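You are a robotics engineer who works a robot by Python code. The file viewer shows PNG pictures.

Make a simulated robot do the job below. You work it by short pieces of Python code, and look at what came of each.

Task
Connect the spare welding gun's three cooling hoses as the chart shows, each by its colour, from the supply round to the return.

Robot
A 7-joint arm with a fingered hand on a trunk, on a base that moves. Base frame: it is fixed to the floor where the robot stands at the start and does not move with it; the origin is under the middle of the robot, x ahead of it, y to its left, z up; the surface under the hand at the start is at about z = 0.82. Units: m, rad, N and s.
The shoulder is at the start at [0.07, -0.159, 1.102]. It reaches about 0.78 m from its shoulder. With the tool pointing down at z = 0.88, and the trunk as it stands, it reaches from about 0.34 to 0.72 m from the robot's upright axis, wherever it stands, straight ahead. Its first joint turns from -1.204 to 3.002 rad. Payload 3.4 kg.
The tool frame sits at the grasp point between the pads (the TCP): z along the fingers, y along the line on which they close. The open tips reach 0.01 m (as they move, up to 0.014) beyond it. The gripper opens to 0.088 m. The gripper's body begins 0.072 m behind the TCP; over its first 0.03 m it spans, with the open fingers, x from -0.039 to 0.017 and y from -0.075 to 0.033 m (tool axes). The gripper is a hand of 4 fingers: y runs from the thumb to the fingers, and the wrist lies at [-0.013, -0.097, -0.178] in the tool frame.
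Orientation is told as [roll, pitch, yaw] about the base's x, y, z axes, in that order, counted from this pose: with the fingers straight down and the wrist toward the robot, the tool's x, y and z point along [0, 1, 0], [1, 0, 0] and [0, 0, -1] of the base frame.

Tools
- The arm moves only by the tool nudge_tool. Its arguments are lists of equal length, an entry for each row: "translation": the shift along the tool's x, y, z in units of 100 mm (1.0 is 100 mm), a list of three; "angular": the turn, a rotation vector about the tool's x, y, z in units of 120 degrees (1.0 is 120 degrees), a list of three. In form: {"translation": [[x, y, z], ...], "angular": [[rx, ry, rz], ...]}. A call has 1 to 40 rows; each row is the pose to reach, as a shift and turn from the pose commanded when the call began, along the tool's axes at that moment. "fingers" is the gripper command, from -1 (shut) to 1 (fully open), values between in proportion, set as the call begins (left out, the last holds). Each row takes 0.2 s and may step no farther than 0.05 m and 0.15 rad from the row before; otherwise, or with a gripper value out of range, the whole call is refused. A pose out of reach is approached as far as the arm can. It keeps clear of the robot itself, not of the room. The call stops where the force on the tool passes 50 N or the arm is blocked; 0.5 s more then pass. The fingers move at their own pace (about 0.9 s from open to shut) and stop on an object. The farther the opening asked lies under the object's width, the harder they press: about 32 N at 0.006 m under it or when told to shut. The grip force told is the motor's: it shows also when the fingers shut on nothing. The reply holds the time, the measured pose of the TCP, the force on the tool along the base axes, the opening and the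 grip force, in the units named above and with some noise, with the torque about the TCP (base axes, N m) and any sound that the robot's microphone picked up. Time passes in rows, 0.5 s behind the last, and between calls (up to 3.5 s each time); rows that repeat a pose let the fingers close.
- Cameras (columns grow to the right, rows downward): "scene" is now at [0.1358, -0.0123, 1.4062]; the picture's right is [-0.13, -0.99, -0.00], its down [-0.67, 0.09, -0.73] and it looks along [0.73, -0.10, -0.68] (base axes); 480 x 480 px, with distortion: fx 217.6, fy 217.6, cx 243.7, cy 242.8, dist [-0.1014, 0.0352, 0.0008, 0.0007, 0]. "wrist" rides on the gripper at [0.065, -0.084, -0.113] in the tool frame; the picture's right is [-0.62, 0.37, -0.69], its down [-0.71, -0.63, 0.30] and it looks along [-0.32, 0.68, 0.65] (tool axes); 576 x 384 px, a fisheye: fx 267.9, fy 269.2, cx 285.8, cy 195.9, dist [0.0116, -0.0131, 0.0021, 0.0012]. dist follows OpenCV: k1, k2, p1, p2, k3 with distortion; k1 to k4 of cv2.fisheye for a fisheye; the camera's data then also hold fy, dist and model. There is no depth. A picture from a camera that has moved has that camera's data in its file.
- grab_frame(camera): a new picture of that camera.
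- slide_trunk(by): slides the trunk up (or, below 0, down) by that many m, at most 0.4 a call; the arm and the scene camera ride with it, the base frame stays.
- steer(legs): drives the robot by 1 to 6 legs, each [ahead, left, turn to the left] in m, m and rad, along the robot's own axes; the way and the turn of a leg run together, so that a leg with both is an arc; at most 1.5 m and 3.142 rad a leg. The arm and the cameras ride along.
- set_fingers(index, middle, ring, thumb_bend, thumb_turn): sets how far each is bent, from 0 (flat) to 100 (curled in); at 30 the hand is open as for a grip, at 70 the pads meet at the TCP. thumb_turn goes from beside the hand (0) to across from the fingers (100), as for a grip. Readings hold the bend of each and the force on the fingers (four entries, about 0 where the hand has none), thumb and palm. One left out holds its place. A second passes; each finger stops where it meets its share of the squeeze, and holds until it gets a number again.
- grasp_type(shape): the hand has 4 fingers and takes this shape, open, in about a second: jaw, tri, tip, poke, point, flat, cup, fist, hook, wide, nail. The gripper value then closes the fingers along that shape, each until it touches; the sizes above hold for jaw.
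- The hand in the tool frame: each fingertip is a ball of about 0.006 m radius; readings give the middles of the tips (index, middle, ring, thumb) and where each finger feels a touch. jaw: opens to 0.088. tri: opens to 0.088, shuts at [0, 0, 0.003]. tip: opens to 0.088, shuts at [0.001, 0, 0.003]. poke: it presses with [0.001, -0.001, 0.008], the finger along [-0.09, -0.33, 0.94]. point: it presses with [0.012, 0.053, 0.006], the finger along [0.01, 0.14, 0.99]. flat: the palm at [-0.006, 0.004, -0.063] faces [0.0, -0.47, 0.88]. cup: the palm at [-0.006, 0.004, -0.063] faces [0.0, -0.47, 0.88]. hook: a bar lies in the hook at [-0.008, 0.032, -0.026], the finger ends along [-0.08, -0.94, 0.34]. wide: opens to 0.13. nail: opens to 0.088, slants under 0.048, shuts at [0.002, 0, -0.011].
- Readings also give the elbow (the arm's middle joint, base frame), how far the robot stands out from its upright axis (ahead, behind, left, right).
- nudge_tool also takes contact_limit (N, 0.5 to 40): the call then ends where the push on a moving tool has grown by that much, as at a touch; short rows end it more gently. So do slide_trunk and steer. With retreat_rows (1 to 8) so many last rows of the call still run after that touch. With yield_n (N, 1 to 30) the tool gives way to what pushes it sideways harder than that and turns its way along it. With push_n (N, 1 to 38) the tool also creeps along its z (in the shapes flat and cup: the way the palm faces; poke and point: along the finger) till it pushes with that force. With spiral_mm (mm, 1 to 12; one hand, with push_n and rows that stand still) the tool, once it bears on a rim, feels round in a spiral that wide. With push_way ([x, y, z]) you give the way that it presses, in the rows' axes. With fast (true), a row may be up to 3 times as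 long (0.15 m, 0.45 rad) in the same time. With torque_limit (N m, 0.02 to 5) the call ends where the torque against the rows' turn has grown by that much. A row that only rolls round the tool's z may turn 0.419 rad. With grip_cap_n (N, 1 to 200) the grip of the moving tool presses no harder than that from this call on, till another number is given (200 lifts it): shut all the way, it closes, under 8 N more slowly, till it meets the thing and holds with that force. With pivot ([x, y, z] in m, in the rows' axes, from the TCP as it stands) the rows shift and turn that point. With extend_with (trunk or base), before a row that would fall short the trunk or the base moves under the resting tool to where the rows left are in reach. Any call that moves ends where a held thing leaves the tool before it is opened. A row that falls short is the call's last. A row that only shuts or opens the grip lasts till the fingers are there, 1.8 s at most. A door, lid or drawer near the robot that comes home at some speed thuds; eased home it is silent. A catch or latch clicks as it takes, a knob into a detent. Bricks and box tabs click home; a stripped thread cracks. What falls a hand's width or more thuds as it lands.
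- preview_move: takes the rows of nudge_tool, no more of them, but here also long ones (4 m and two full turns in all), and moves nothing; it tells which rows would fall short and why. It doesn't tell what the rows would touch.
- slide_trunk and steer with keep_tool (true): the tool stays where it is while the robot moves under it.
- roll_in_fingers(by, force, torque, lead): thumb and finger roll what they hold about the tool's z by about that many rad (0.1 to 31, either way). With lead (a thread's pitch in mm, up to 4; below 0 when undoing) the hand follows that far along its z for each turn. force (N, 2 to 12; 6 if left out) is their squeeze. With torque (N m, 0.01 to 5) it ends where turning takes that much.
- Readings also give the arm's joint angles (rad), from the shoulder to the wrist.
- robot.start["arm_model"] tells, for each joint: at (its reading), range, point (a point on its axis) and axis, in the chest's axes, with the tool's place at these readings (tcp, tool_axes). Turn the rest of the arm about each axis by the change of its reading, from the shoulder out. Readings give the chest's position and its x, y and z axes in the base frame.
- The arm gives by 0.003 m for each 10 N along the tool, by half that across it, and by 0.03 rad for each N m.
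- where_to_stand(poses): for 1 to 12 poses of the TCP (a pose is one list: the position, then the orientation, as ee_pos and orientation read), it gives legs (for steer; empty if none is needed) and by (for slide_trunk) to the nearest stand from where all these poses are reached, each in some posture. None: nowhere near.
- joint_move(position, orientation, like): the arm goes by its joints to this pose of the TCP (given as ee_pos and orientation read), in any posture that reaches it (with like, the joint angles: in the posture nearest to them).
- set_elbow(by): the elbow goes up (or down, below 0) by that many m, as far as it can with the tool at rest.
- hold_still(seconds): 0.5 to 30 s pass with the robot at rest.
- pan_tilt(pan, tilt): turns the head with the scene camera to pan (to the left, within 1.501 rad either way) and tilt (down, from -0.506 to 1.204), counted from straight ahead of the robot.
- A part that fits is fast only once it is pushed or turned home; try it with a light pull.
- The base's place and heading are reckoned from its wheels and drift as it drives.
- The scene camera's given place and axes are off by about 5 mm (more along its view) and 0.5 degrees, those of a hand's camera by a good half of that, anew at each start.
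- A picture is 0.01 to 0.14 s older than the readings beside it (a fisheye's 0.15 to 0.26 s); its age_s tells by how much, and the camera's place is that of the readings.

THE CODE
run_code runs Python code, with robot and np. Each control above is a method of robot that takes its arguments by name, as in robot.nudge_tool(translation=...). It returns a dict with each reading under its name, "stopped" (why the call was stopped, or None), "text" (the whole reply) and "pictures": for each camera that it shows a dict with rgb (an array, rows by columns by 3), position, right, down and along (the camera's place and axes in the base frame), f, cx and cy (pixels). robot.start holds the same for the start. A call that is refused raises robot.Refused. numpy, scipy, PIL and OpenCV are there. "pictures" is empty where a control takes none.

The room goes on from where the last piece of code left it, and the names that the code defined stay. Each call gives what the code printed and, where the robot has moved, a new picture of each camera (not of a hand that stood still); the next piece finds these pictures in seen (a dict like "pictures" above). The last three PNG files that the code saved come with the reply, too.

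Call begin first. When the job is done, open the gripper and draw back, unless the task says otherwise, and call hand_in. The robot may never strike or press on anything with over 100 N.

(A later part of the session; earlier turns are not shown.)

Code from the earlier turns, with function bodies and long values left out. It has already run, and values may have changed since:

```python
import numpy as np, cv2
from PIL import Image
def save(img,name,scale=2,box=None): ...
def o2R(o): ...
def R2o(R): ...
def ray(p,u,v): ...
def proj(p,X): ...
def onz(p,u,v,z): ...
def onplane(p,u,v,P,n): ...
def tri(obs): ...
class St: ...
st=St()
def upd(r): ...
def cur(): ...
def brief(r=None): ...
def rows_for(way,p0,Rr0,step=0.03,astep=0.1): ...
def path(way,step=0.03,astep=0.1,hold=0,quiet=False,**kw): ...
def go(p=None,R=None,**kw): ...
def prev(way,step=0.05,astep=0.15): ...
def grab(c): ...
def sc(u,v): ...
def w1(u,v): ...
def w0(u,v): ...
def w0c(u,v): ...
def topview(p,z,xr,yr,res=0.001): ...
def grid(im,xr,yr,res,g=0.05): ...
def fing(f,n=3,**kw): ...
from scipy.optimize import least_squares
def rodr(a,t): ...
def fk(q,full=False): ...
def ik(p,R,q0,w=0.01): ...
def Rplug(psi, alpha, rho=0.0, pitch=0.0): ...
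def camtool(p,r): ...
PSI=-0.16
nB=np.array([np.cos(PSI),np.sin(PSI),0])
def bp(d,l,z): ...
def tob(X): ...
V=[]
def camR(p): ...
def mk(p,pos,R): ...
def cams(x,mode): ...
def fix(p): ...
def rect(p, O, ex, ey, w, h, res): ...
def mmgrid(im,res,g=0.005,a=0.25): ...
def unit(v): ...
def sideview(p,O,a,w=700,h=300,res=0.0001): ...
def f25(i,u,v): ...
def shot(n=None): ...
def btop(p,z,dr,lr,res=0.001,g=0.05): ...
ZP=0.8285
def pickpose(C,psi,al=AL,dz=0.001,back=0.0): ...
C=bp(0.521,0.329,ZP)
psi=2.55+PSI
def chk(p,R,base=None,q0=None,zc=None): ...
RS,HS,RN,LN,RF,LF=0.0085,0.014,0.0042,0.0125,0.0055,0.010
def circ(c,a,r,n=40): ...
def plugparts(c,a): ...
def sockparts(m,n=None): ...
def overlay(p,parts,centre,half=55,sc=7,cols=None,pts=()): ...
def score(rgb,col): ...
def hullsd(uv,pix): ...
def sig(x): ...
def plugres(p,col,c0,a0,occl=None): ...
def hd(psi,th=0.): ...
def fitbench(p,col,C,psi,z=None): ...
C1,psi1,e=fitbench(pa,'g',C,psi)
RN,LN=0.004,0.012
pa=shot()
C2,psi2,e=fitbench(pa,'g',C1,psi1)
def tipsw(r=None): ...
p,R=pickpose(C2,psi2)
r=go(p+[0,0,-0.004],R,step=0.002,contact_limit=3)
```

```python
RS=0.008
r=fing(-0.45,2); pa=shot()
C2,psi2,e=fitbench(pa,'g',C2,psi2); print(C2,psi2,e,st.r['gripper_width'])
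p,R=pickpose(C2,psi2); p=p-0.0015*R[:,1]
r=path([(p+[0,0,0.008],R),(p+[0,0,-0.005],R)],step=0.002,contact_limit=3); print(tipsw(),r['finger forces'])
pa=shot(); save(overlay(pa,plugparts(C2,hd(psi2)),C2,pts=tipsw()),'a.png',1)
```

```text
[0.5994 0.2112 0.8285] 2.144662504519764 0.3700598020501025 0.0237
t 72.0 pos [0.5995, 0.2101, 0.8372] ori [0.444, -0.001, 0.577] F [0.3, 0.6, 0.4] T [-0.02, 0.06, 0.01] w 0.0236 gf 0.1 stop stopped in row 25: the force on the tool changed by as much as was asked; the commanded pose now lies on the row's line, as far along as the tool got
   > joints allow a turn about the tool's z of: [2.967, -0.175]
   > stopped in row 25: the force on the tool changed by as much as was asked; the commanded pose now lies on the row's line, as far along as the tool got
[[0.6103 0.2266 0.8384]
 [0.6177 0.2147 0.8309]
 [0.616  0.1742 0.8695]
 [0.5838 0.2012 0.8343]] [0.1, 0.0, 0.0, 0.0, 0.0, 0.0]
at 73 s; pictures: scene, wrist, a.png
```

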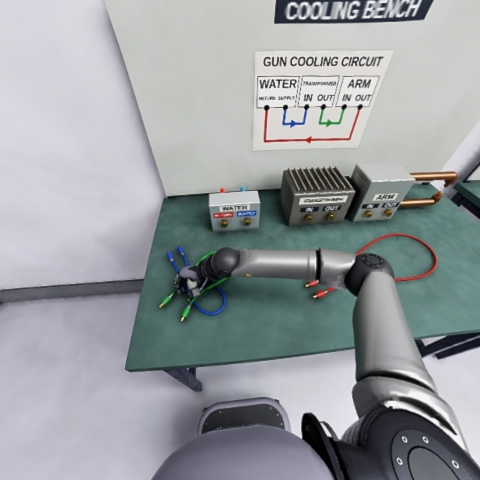

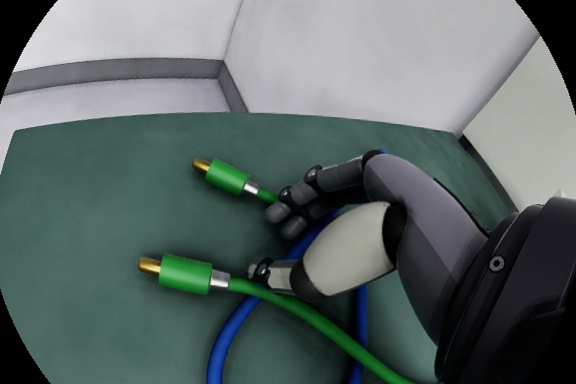

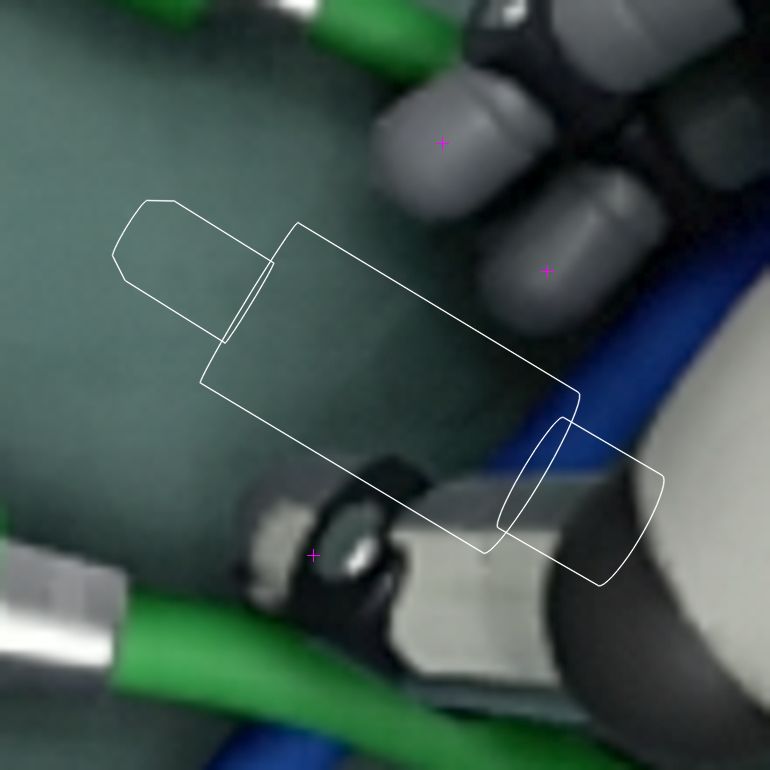

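```python
save(V[-2],'b.png',2)
p0,R=cur(); go(p0+[0,0,0.07],R,step=0.02); pa=shot()
save(btop(pa,ZP,(0.40,0.70),(0.15,0.45),0.0004),'a.png',1)
```

```text
t 73.9 pos [0.6002, 0.2099, 0.9062] ori [0.444, -0.001, 0.577] F [0.7, -0.1, -1.1] T [-0.03, 0.0, -0.01] w 0.0239 gf 0.1 stop None
   > joints allow a turn about the tool's z of: [2.793, -0.349]
at 74 s; pictures: scene, wrist, b.png, a.png
```

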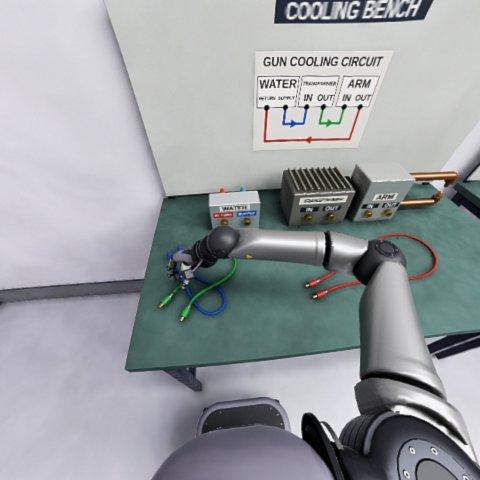

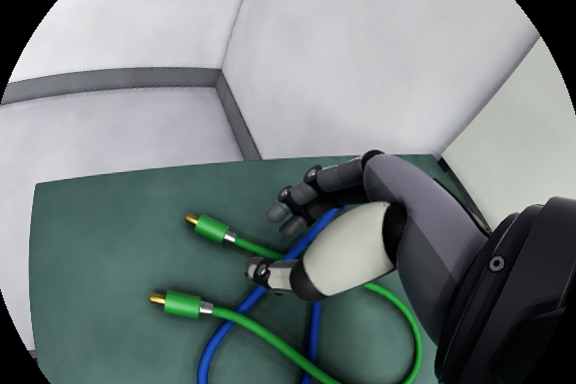

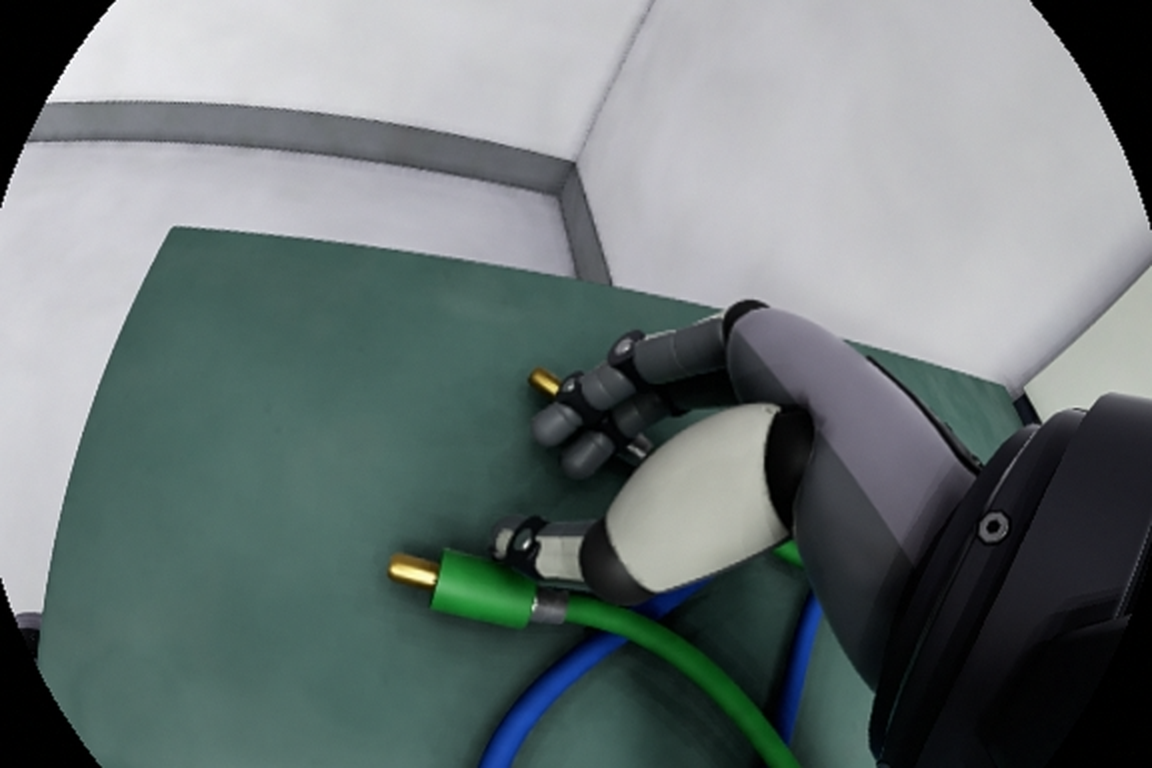

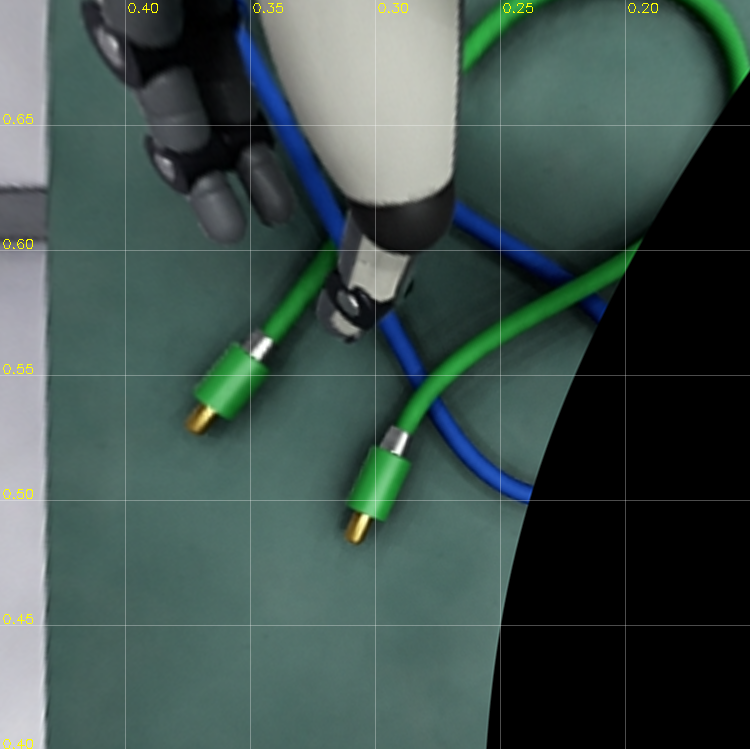

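```python
def fitmulti(ps,col,C,psi,th=0.,fixth=False):
    x=np.r_[C,psi,th]
    for it in range(3):
        fs=[plugres(p,col,x[:3],hd(x[3],x[4])) for p in ps]
        o=least_squares(lambda x:np.concatenate([f(x[:3],hd(x[3],x[4])) for f in fs]),x,x_scale=[.001,.001,.001,.05,.05],max_nfev=20); x=o.x
    return x,o.fun.std()
Cg=bp(0.548,0.357,ZP)
ps=[fix(V[i]) for i in (-1,-2)]
x,e=fitmulti(ps,'g',Cg,2.39); print(x,e)
save(np.hstack([overlay(p,plugparts(x[:3],hd(x[3],x[4])),x[:3],half=45) for p in ps]),'a.png',1)
save(V[-3],'b.png',2)
R=Rplug(2.0,0.0)
go(bp(0.45,0.2,0.90),R); go(bp(0.45,0.2,0.84),R)
r=go(bp(0.45,0.2,0.81),R,step=0.0015,contact_limit=3); print(tipsw(),r['finger forces'])
r=upd(robot.hold_still(seconds=1)); brief(); print(tipsw())
go(bp(0.45,0.2,0.88),R)
```

```text
[0.5969 0.2633 0.8314 2.3107 0.038 ] 0.159787725926213
t 76.0 pos [0.4813, 0.1296, 0.9029] ori [0.021, -0.002, 0.432] F [0.8, 0.2, 0.0] T [0.01, -0.01, -0.05] w 0.0239 gf 0.1 stop None
   > out of reach, approached as far as the arm can: row 5 (row 5: joint 4 at its end (1 is at the shoulder); short by 0.009 m and 0.017 rad)
   > joints allow a turn about the tool's z of: [5.934, -0.698]
t 77.1 pos [0.4768, 0.1239, 0.8393] ori [-0.002, 0.0, 0.432] F [0.4, 0.4, -0.4] T [0.0, 0.01, -0.04] w 0.0239 gf 0.1 stop None
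   > joints allow a turn about the tool's z of: [5.236, -0.873]
t 79.2 pos [0.4772, 0.127, 0.8304] ori [-0.002, 0.002, 0.432] F [0.0, 0.7, 1.6] T [0.0, 0.02, 0.03] w 0.0243 gf 0.0 stop stopped in row 8: the force on the tool changed by as much as was asked; the commanded pose now lies on the row's line, as far along as the tool got
   > touch: [-, -, -, [0.0028, -0.0222, 0.0102]]
   > joints allow a turn about the tool's z of: [5.411, -0.873]
   > stopped in row 8: the force on the tool changed by as much as was asked; the commanded pose now lies on the row's line, as far along as the tool got
[[0.4903 0.1415 0.828 ]
 [0.4967 0.127  0.8273]
 [0.481  0.1053 0.8765]
 [0.4598 0.1177 0.8276]] [0.1, 0.1, 0.1, 0.0, 1.5, 0.0]
t 80.2 pos [0.4778, 0.1263, 0.8297] ori [-0.002, 0.0, 0.432] F [0.0, 0.6, 0.1] T [-0.02, 0.02, 0.02] w 0.0261 gf 0.1 stop None
   > mean force: [-0.75, -0.06, 1.05]
   > touch: [-, [-0.0113, 0.0157, 0.0111], -, -]
[[0.4909 0.1408 0.8274]
 [0.4973 0.1263 0.8266]
 [0.4815 0.1046 0.8757]
 [0.4613 0.1199 0.828 ]]
t 81.3 pos [0.4765, 0.1258, 0.8717] ori [0.004, 0.001, 0.431] F [-0.4, 0.8, 1.0] T [0.01, -0.01, 0.03] w 0.0236 gf 0.0 stop None
   > out of reach, approached as far as the arm can: row 2 (row 2: joint 4 at its end (1 is at the shoulder); short by 0.009 m and 0.0 rad)
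   > joints allow a turn about the tool's z of: [5.236, -0.698]
at 81 s; pictures: scene, wrist, a.png, b.png
```

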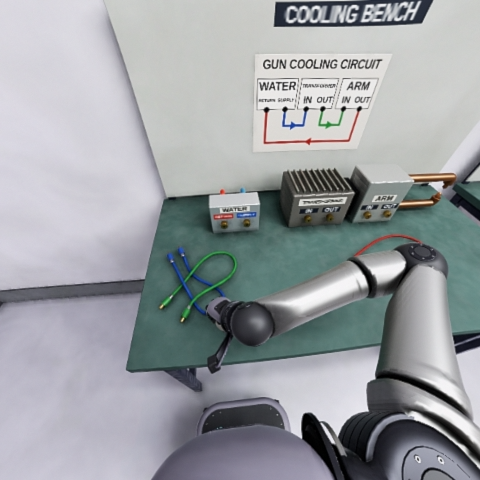

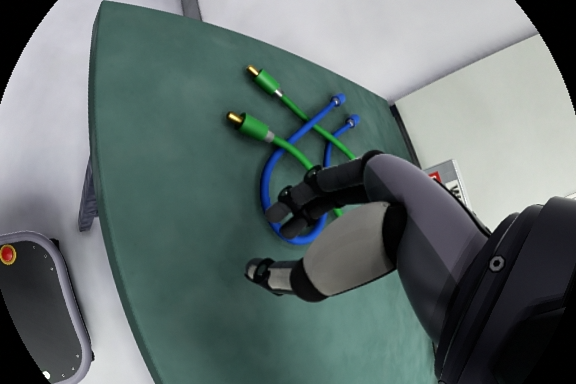

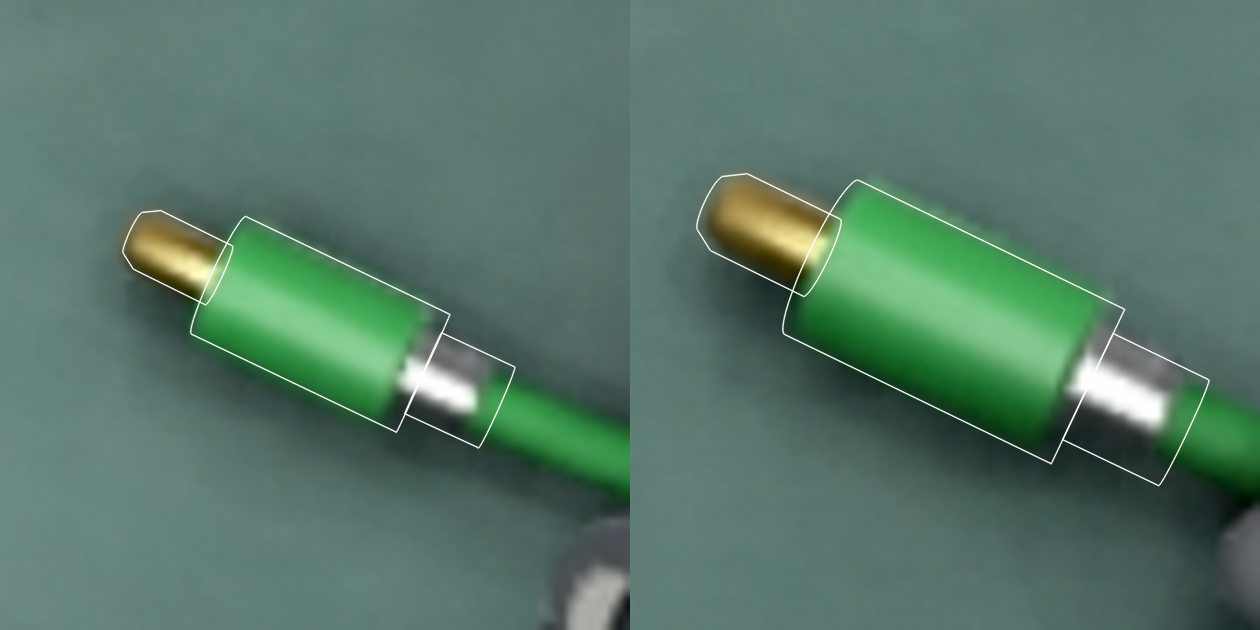

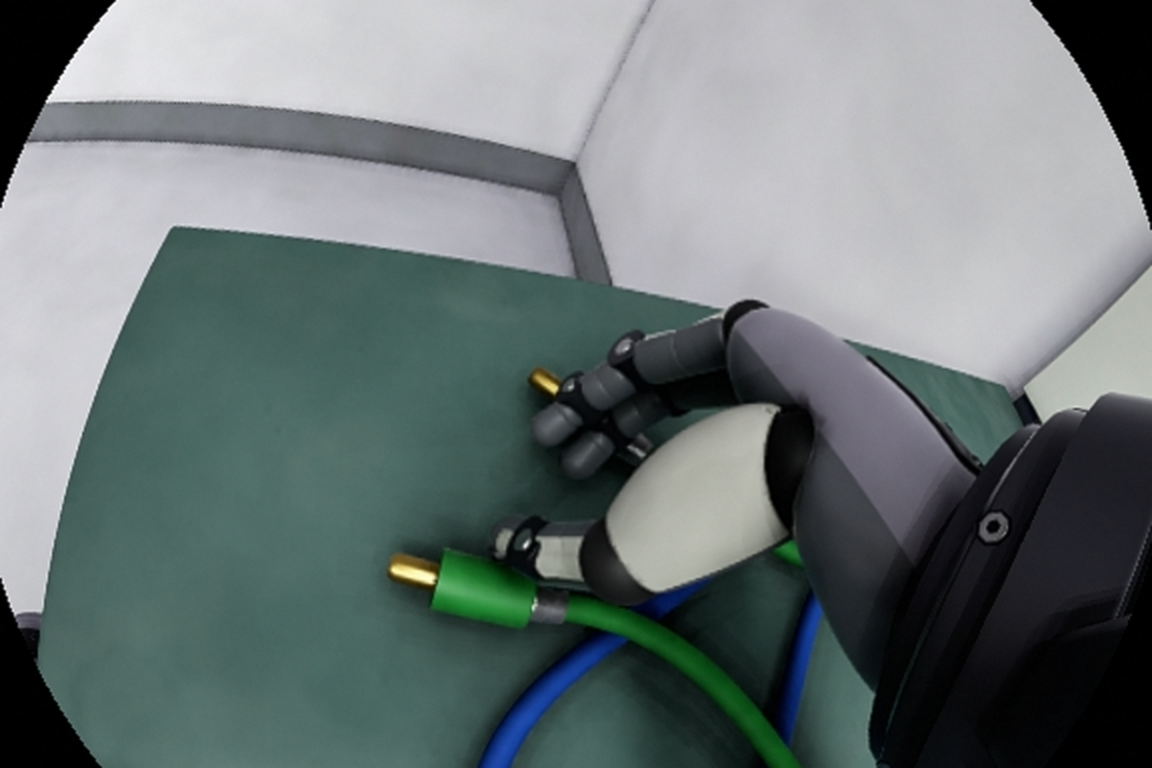

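```python
RS,HS,LF=0.0082,0.013,0.008; ZP=0.828
def tipsw(r=None):
    r=r or st.r; return np.array(r['ee_pos'])+np.array(r['fingertips'])@o2R(r['orientation']).T
def look_plug(col,C,psi,name='a.png',z=None):
    pa=shot(); C1,psi1,e=fitbench(pa,col,C,psi,z)
    print('fit',C1,round(psi1,3),'moved mm',round(np.linalg.norm(C1-C)*1000,1),'rms',round(e,2))
    save(overlay(pa,plugparts(C1,hd(psi1)),C1,pts=tipsw()),name,1)
    return C1,psi1
C=bp(0.507,0.299,ZP); psi=2.75+PSI
p,R=pickpose(C,psi,0.15)
prev([(p+[0,0,0.06],R),(p,R)])
go(p+[0,0,0.05]-0.02*R[:,1],R,fingers=-0.15)
C1,psi1=look_plug('g',C,psi)
```

```text
every row is in reach
fingertips at the last pose, as now bent (base frame): [[0.552, 0.234, 0.83], [0.566, 0.226, 0.828], [0.57, 0.195, 0.874], [0.539, 0.199, 0.829]]
t 83.5 pos [0.5385, 0.1985, 0.8811] ori [0.154, 0.003, 1.02] F [-0.1, -0.2, 0.3] T [-0.01, 0.01, 0.01] w 0.0351 gf 0.1 stop None
   > joints allow a turn about the tool's z of: [6.283, 0.0]
fit [0.547  0.2146 0.828 ] 2.53 moved mm 1.2 rms 0.09
at 84 s; pictures: scene, wrist, a.png
```

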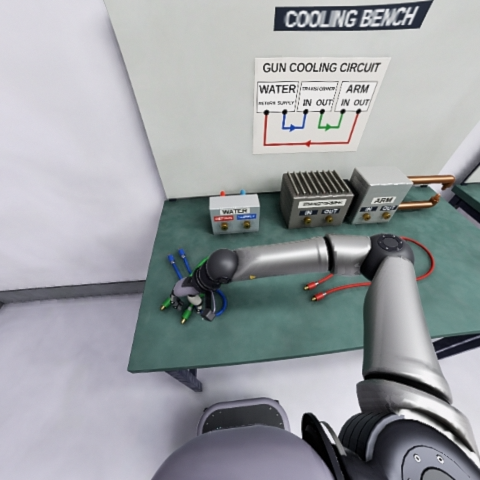

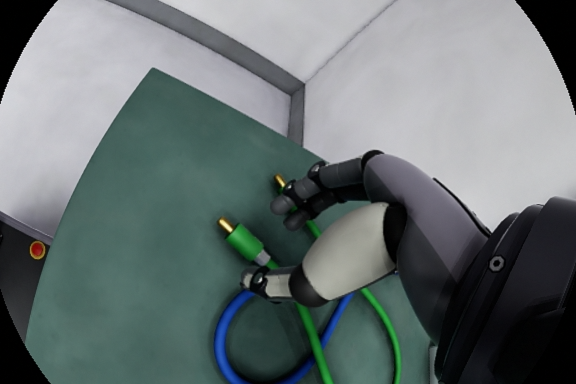

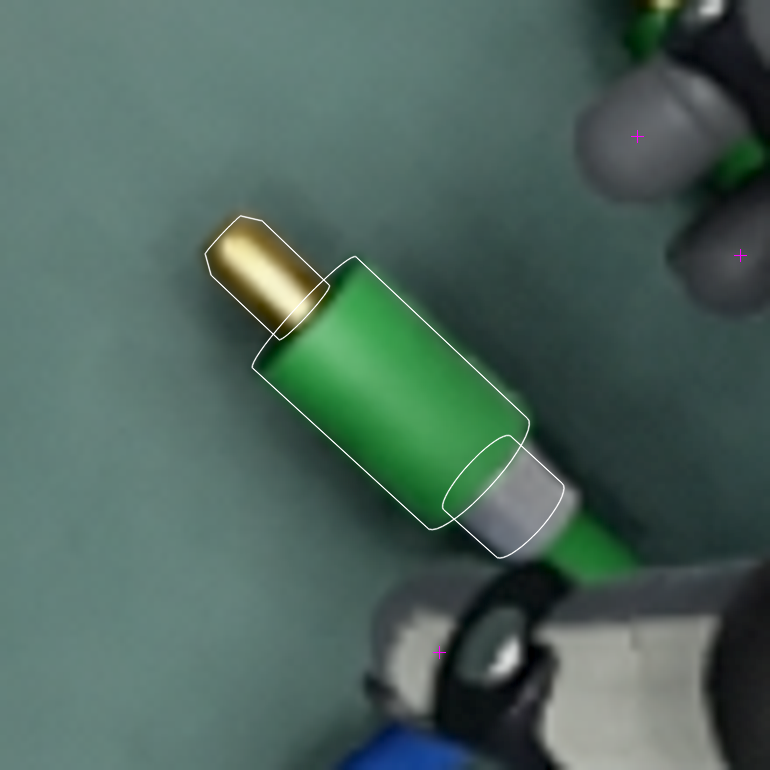

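```python
p,R=pickpose(C1,psi1,0.15)
go(p+[0,0,0.02],R,step=0.015)
r=path([(p+[0,0,0.006],R),(p+[0,0,-0.005],R)],step=0.002,contact_limit=3); print(tipsw(),r['finger forces'])
C2,psi2=look_plug('g',C1,psi1)
p0,R=cur(); print('plug in tool',R.T@(C2-p0))
```

```text
t 85.0 pos [0.5456, 0.2149, 0.8507] ori [0.148, 0.002, 0.955] F [0.1, 0.0, 0.8] T [-0.01, -0.01, 0.0] w 0.0351 gf 0.2 stop None
   > joints allow a turn about the tool's z of: [5.934, -0.175]
t 88.4 pos [0.55, 0.2148, 0.8313] ori [0.148, 0.0, 0.955] F [0.6, 0.7, 2.8] T [0.02, -0.06, 0.02] w 0.0358 gf 0.1 stop stopped in row 13: the force on the tool changed by as much as was asked; the commanded pose now lies on the row's line, as far along as the tool got
   > touch: [-, [-0.0112, 0.024, 0.0109], -, -]
   > joints allow a turn about the tool's z of: [5.934, -0.175]
   > stopped in row 13: the force on the tool changed by as much as was asked; the commanded pose now lies on the row's line, as far along as the tool got
[[0.5581 0.2398 0.8291]
 [0.5695 0.2317 0.8278]
 [0.5695 0.194  0.8736]
 [0.5352 0.194  0.8283]] [0.0, 2.0, 0.1, 0.0, 0.1, 0.0]
fit [0.5492 0.2164 0.828 ] 2.571 moved mm 2.9 rms 0.12
plug in tool [0.0011 0.0004 0.004 ]
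at 89 s; pictures: scene, wrist, a.png
```

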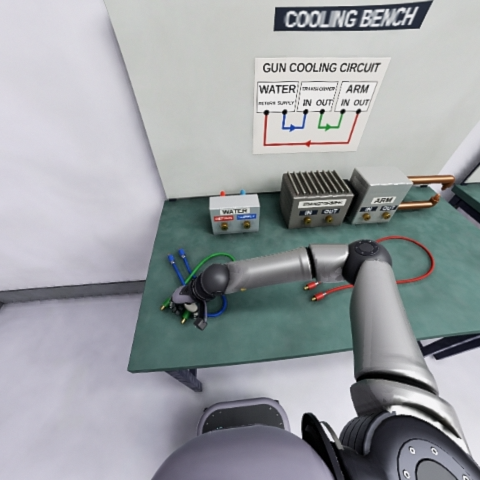

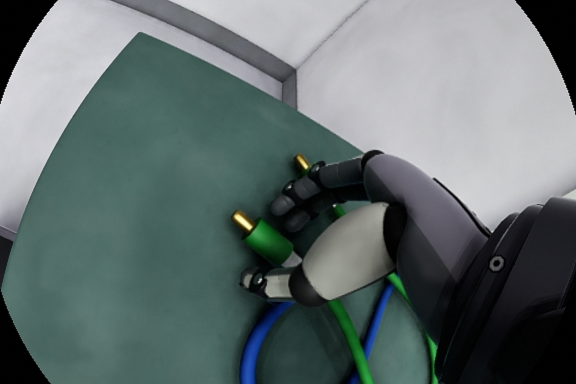

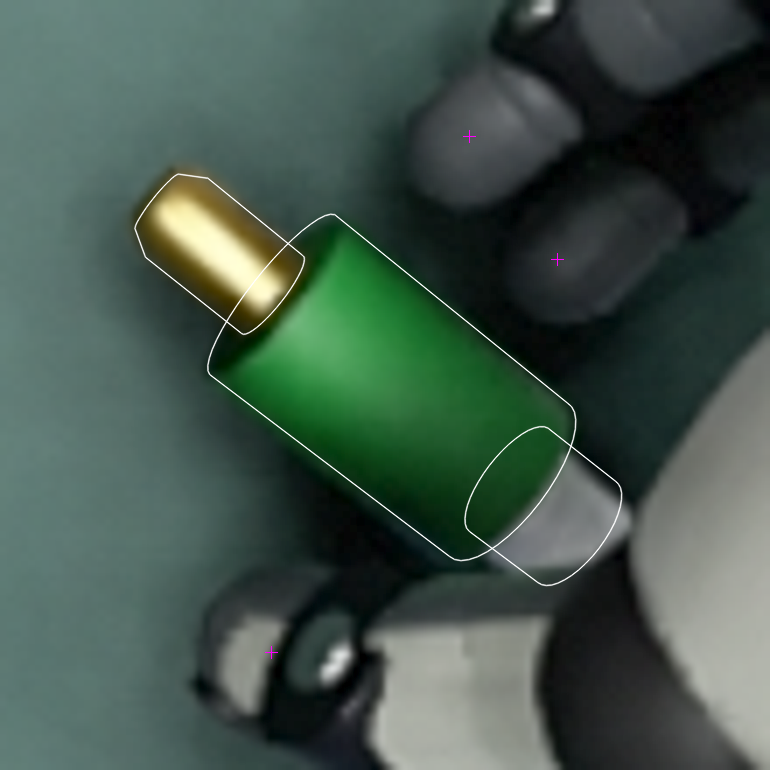

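```python
def fithand(p,col,c0,a0,free=True):
    # plug pose in the tool frame, from one picture
    Rt=o2R(p['ori']); P0=p['ee']; x=np.r_[c0,np.arctan2(a0[1],a0[0]),np.arcsin(a0[2])]
    m,b=score(p['rgb'],col); dark=(p['rgb'].max(2).astype(int)-p['rgb'].min(2)<0.22*p['rgb'].max(2)+4)
    occ=None
    for it in range(3):
        f=plugres(p,col,P0+Rt@x[:3],Rt@hd(x[3],x[4]),occ)
        o=least_squares(lambda x:np.r_[f(P0+Rt@x[:3],Rt@hd(x[3],x[4])),(x[1]-c0[1])/0.0003,(x[3])/0.02],x,x_scale=[.001,.001,.001,.05,.05],max_nfev=20); x=o.x
    return x,o.fun.std()
r=fing(-1,6,grip_cap_n=6); brief(); print(r['fingertips'],r['finger forces'])
pa=shot(); ia=overlay(pa,plugparts(C2,hd(psi2)),C2,pts=tipsw())
r=fing(-1,3,grip_cap_n=20); brief(); print(r['fingertips'],r['finger forces'])
pb=shot(); ib=overlay(pb,plugparts(C2,hd(psi2)),C2,pts=tipsw())
save(np.hstack([ia,ib]),'a.png',1)
```

```text
t 91.5 pos [0.5499, 0.2145, 0.8316] ori [0.148, 0.002, 0.955] F [1.3, -0.3, 1.4] T [0.01, -0.03, 0.0] w 0.0109 gf 5.7 stop None
   > mean force: [0.37, 0.18, 1.57]
   > touch: [[0.0082, 0.0082, 0.0026], [-0.007, 0.0073, 0.0034], -, [0.0, -0.0088, 0.0035]]
   > joints allow a turn about the tool's z of: [5.934, -0.175]
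[[0.0081, 0.0121, 0.0039], [-0.007, 0.0121, 0.0032], [-0.0201, -0.004, -0.054], [0.0001, -0.0125, 0.0032]] [2.7, 4.3, 0.0, 0.1, 6.3, 0.0]
t 92.8 pos [0.5498, 0.2145, 0.8312] ori [0.148, 0.002, 0.955] F [0.7, -0.2, 0.1] T [0.01, 0.04, 0.02] w 0.0111 gf 19.8 stop None
   > mean force: [0.0, 0.06, 0.51]
   > touch: [[0.0086, 0.0084, 0.0035], [-0.0059, 0.0073, 0.0027], -, [-0.0003, -0.0092, 0.0027]]
   > joints allow a turn about the tool's z of: [5.934, -0.175]
[[0.0082, 0.0119, 0.0026], [-0.0059, 0.0104, 0.0032], [-0.0208, -0.0041, -0.0538], [0.0004, -0.0117, 0.0022]] [8.5, 10.1, 0.0, 0.0, 18.6, 0.0]
at 93 s; pictures: scene, wrist, a.png
```

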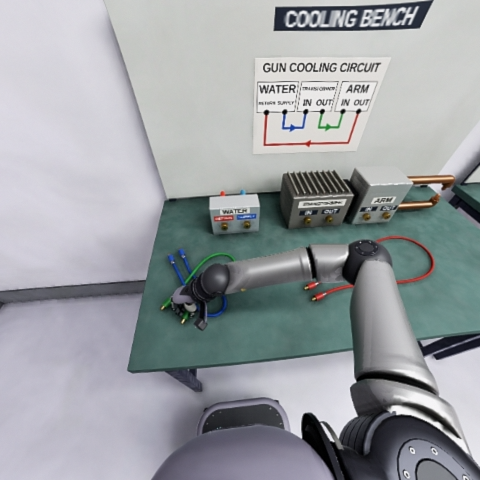

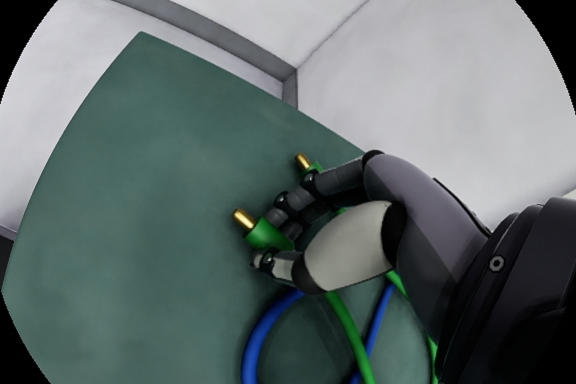

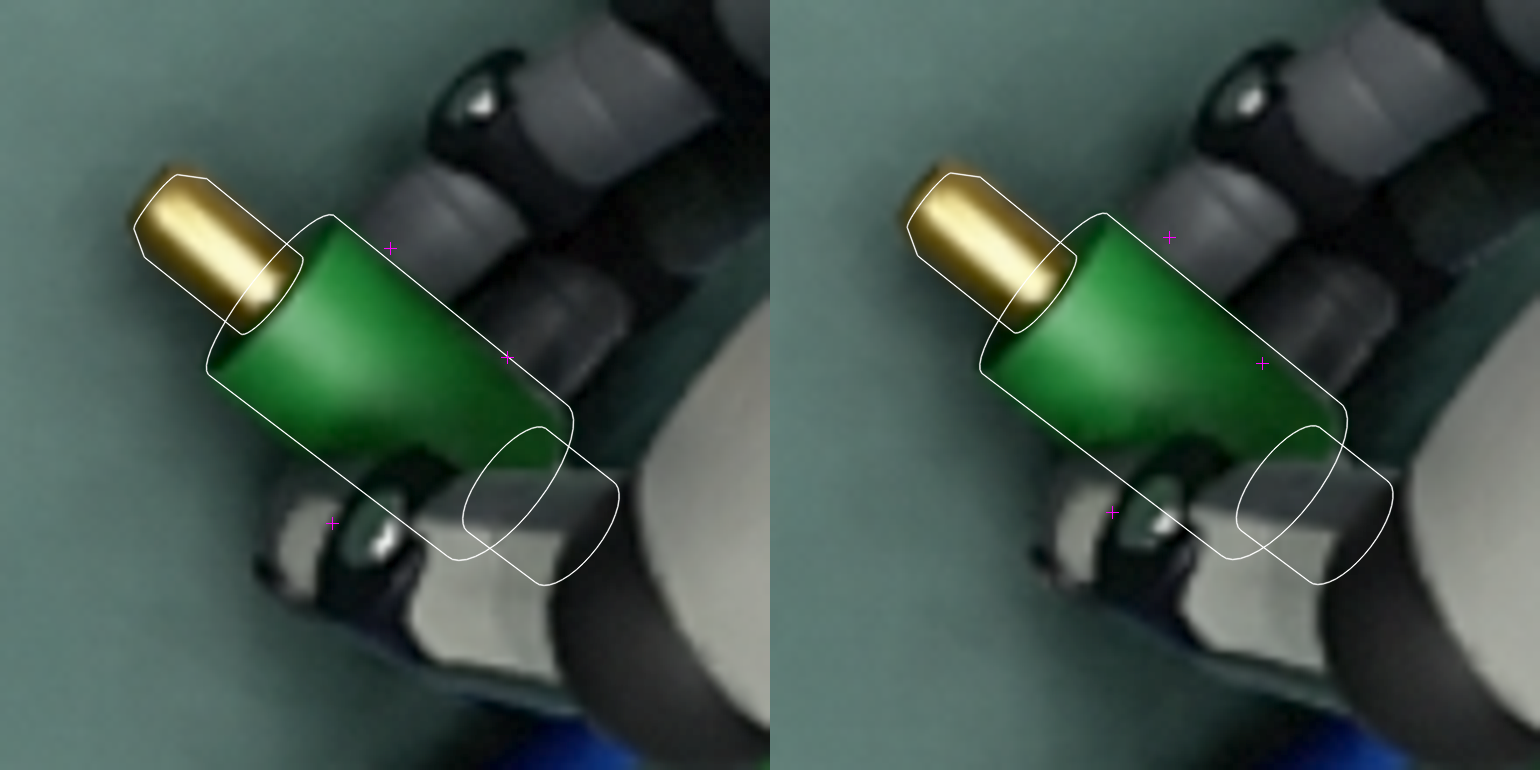

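```python
p0,R=cur()
r=path([(p0+[0,0,0.03],R),(p0+[0.01,-0.03,0.15],Rplug(2.2,0.15))],step=0.012)
r=upd(robot.pan_tilt(pan=0.1,tilt=0.85))
pa=shot(); S=grab('scene'); save(S,'a.png',4,(120,170,400,400))
```

```text
t 96.7 pos [0.5597, 0.1831, 0.9802] ori [0.149, -0.007, 0.633] F [0.1, -1.0, -1.0] T [0.02, 0.02, 0.01] w 0.011 gf 20.2 stop None
   > touch: [[0.0079, 0.0079, 0.0025], [-0.0066, 0.008, 0.0035], -, [-0.0002, -0.0096, 0.0034]]
   > joints allow a turn about the tool's z of: [6.109, -0.349]
at 98 s; pictures: scene, wrist, a.png
```

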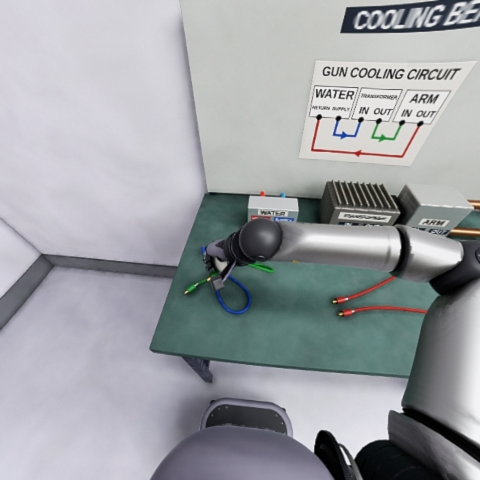

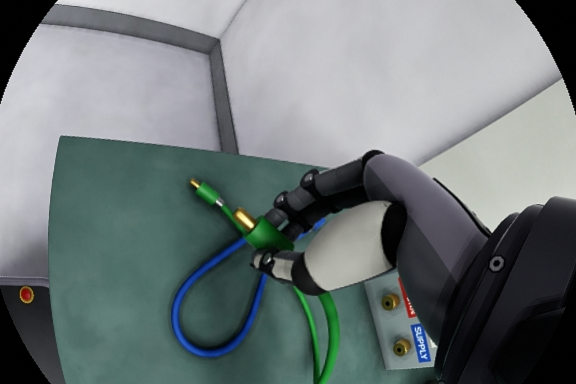

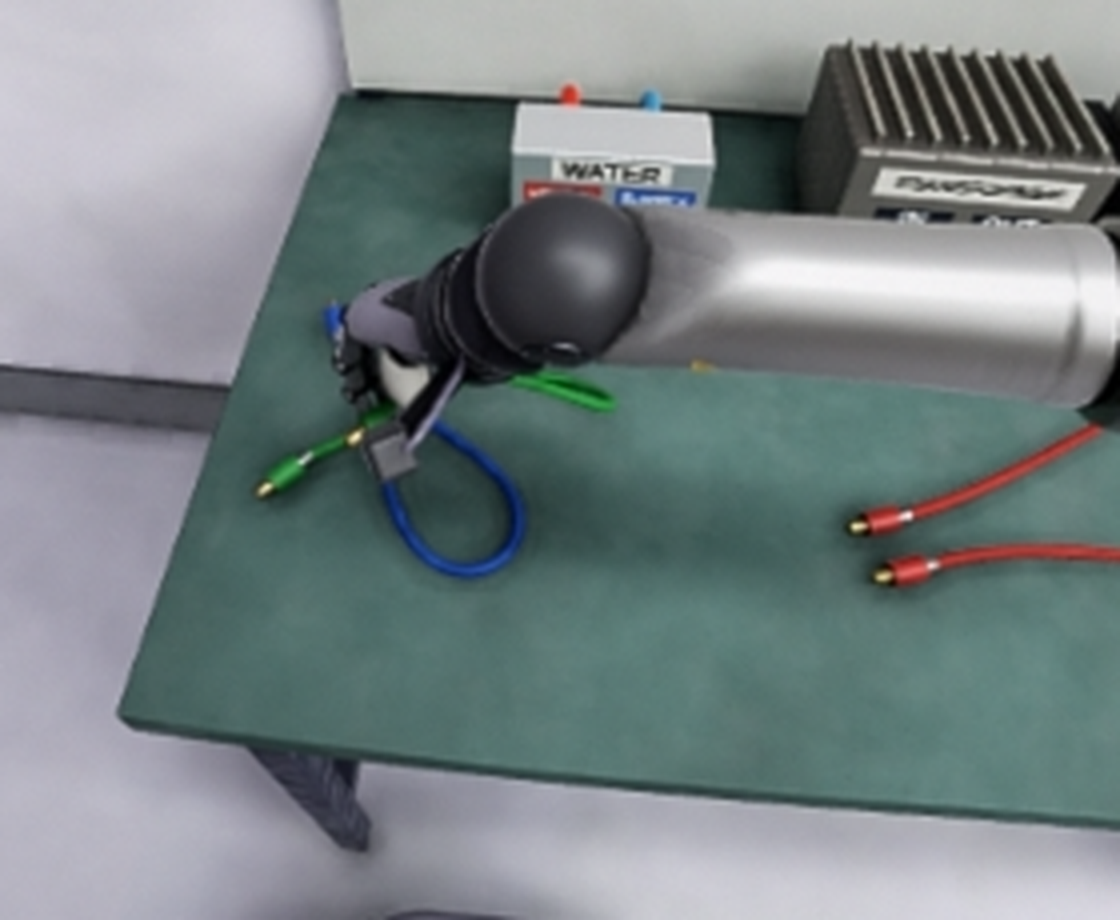

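```python
r=go(bp(0.55,0.14,1.07),Rplug(2.0,0.15),step=0.015)
pa=shot(); save(pa,'a.png',2)
r=go(bp(0.54,0.04,1.10),Rplug(2.0,0.15),step=0.012)
pb=shot(); save(pb,'b.png',2)
```

```text
t 101.2 pos [0.5648, 0.0513, 1.0714] ori [0.151, 0.004, 0.427] F [0.7, -0.1, -0.5] T [0.04, 0.05, 0.01] w 0.011 gf 20.3 stop None
   > touch: [[0.0084, 0.0082, 0.0028], [-0.0069, 0.0078, 0.0029], -, [0.001, -0.0088, 0.003]]
   > joints allow a turn about the tool's z of: [6.109, -0.349]
t 104.1 pos [0.5414, -0.0468, 1.1007] ori [0.151, 0.002, 0.427] F [-0.2, 0.5, -0.4] T [0.06, 0.02, 0.03] w 0.011 gf 20.2 stop None
   > touch: [[0.008, 0.0076, 0.003], [-0.0076, 0.0082, 0.0029], -, [0.0, -0.009, 0.0033]]
   > joints allow a turn about the tool's z of: [3.316, -0.175]
at 105 s; pictures: scene, wrist, a.png, b.png
```

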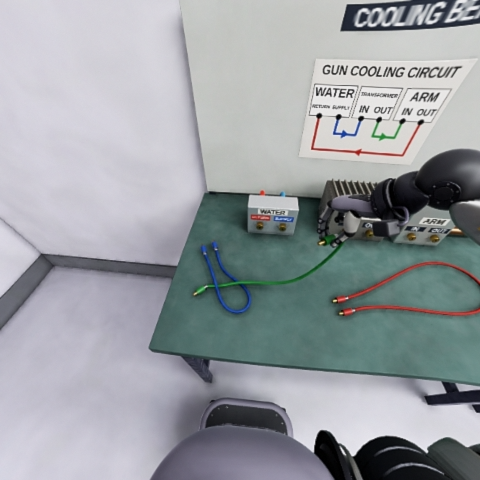

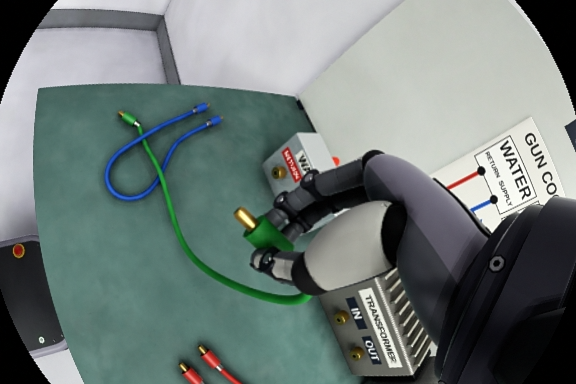

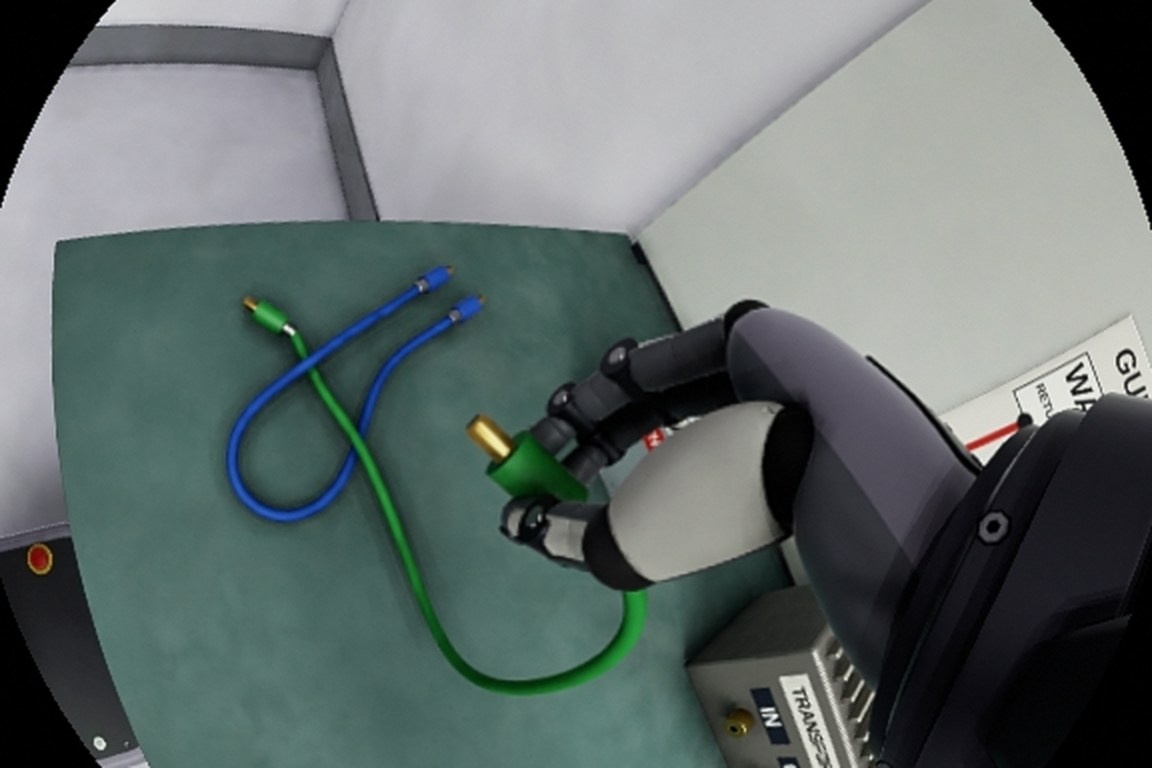

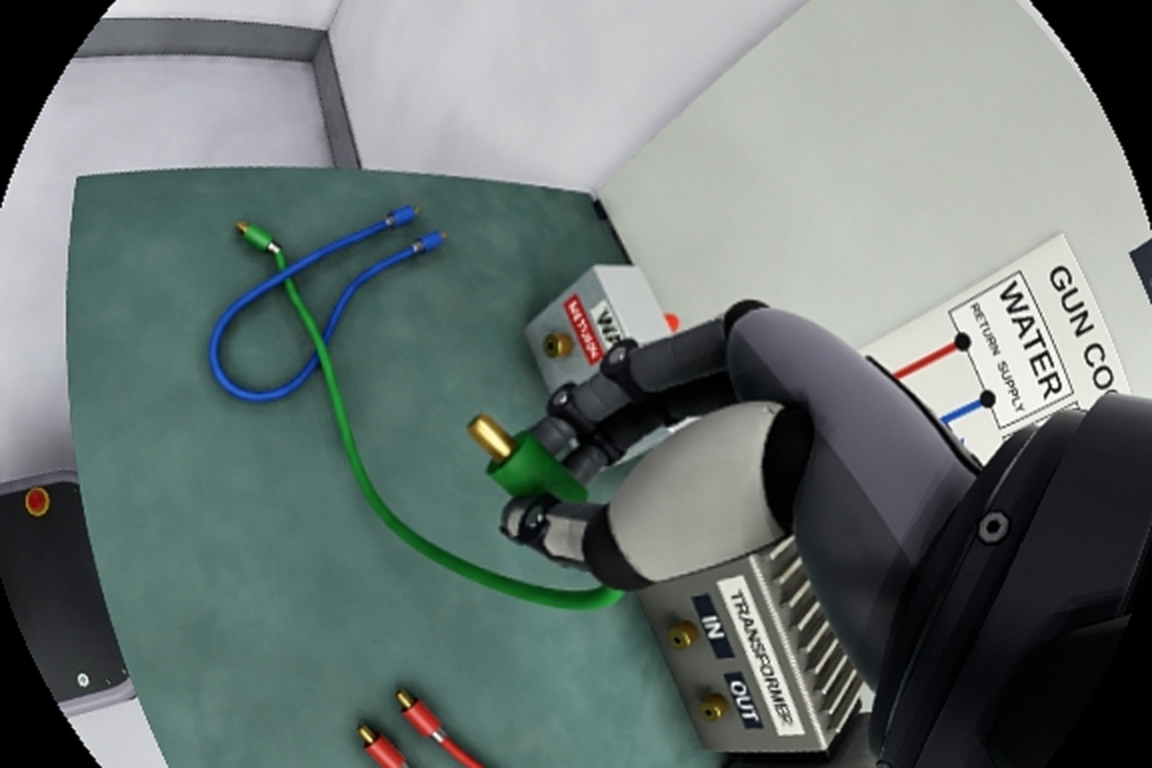

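```python
r=go(bp(0.54,-0.03,1.12),Rplug(1.7,0.15),step=0.008)
pa=shot(); Sa=grab('scene')
r=go(bp(0.54,-0.10,1.14),Rplug(1.5,0.15),step=0.008)
pb=shot(); Sb=grab('scene')
save(np.vstack([Sa['rgb'][200:360,150:450],Sb['rgb'][200:360,150:450]]),'a.png',3.5)
```

```text
t 107.8 pos [0.5282, -0.1166, 1.1192] ori [0.148, -0.001, 0.134] F [0.0, -0.1, -0.1] T [0.05, 0.02, 0.01] w 0.011 gf 20.2 stop None
   > touch: [[0.0084, 0.0083, 0.0033], [-0.008, 0.0087, 0.0028], -, [0.0002, -0.0089, 0.0035]]
   > joints allow a turn about the tool's z of: [3.142, -0.175]
t 110.8 pos [0.5186, -0.184, 1.139] ori [0.153, -0.004, -0.069] F [-0.8, 0.1, -0.2] T [0.03, -0.01, 0.02] w 0.011 gf 20.1 stop None
   > touch: [[0.0074, 0.0074, 0.0027], [-0.0072, 0.0079, 0.0027], -, [0.0002, -0.0089, 0.0029]]
   > joints allow a turn about the tool's z of: [2.793, -0.175]
at 111 s; pictures: scene, wrist, a.png
```

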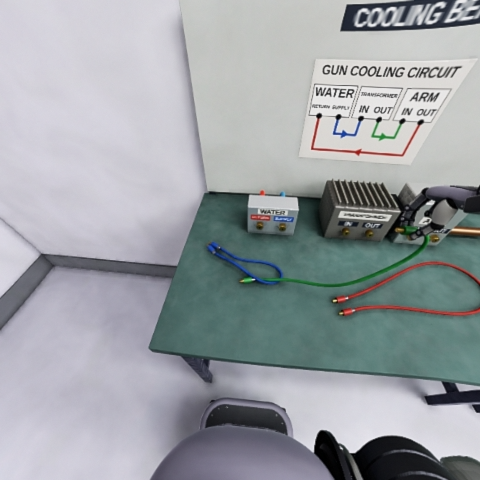

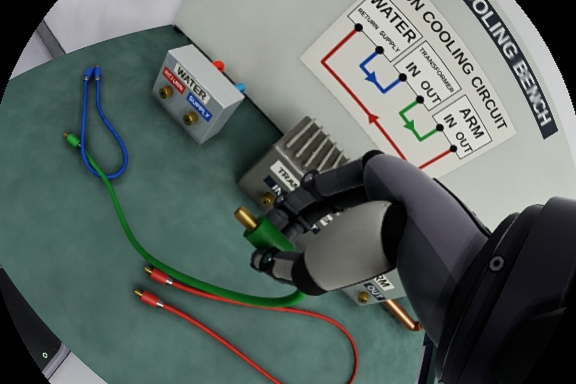

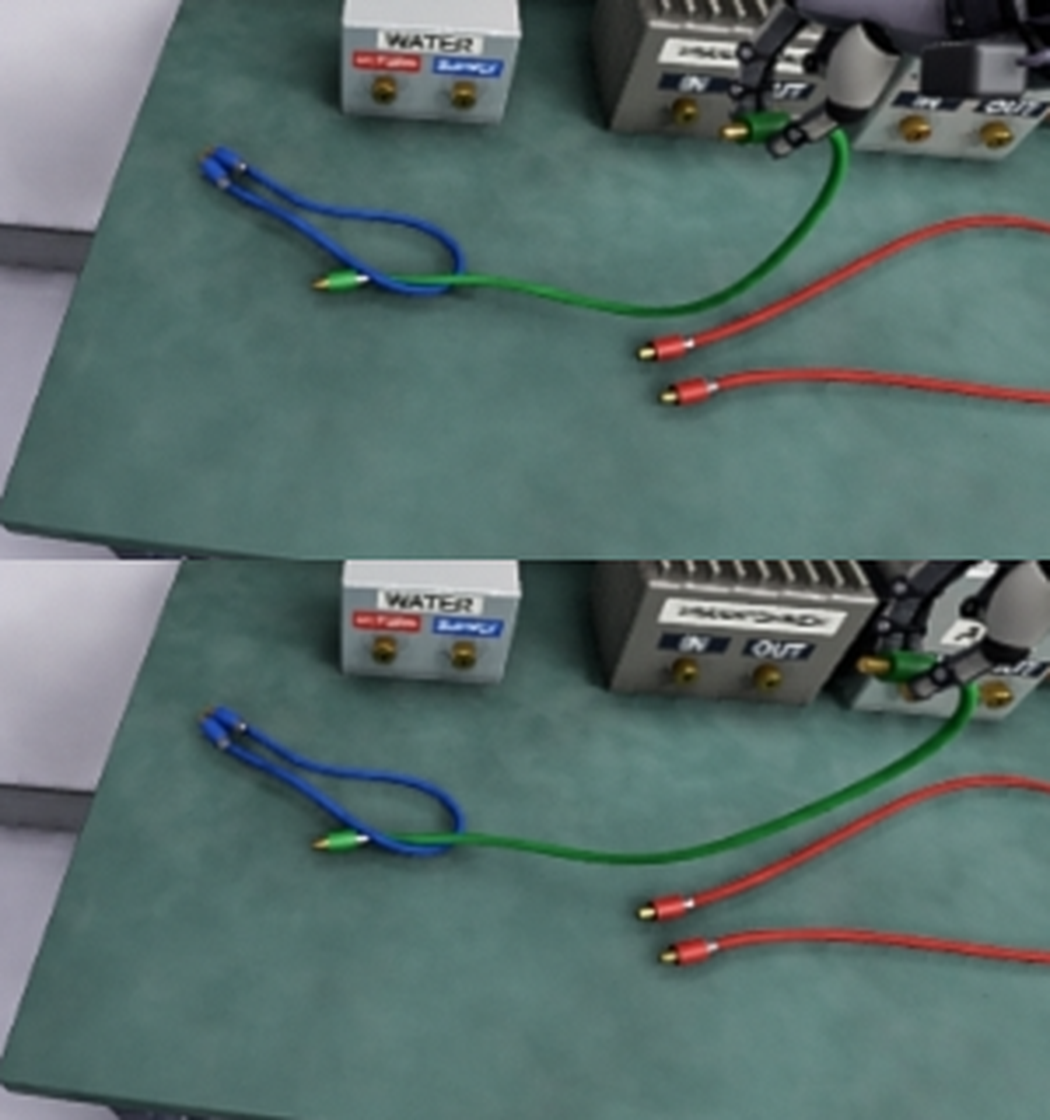

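```python
save(btop(Sb,0.824,(0.35,0.85),(-0.2,0.5),0.0007),'b.png',1)
R1=Rplug(1.4,0.15,0,0.6); R2=Rplug(1.3,0.15,0,1.1)
print(R2[:,0])
way=[(bp(0.56,0.08,1.24),R1),(bp(0.57,0.18,1.33),R2),(bp(0.57,0.18,1.45),R2)]
prev(way)
print(st.r['trunk travel left (down, up)'],st.r['joint angles'])
```

```text
[0.0843 0.3038 0.949 ]
every row is in reach
fingertips at the last pose, as now bent (base frame): [[0.603, 0.089, 1.457], [0.602, 0.084, 1.443], [0.572, 0.03, 1.448], [0.58, 0.091, 1.45]]
[-0.733, 0.107] [2.204, 1.459, 1.609, 1.955, 1.733, 1.513, -2.625]
at 111 s; pictures: scene, wrist, b.png
```

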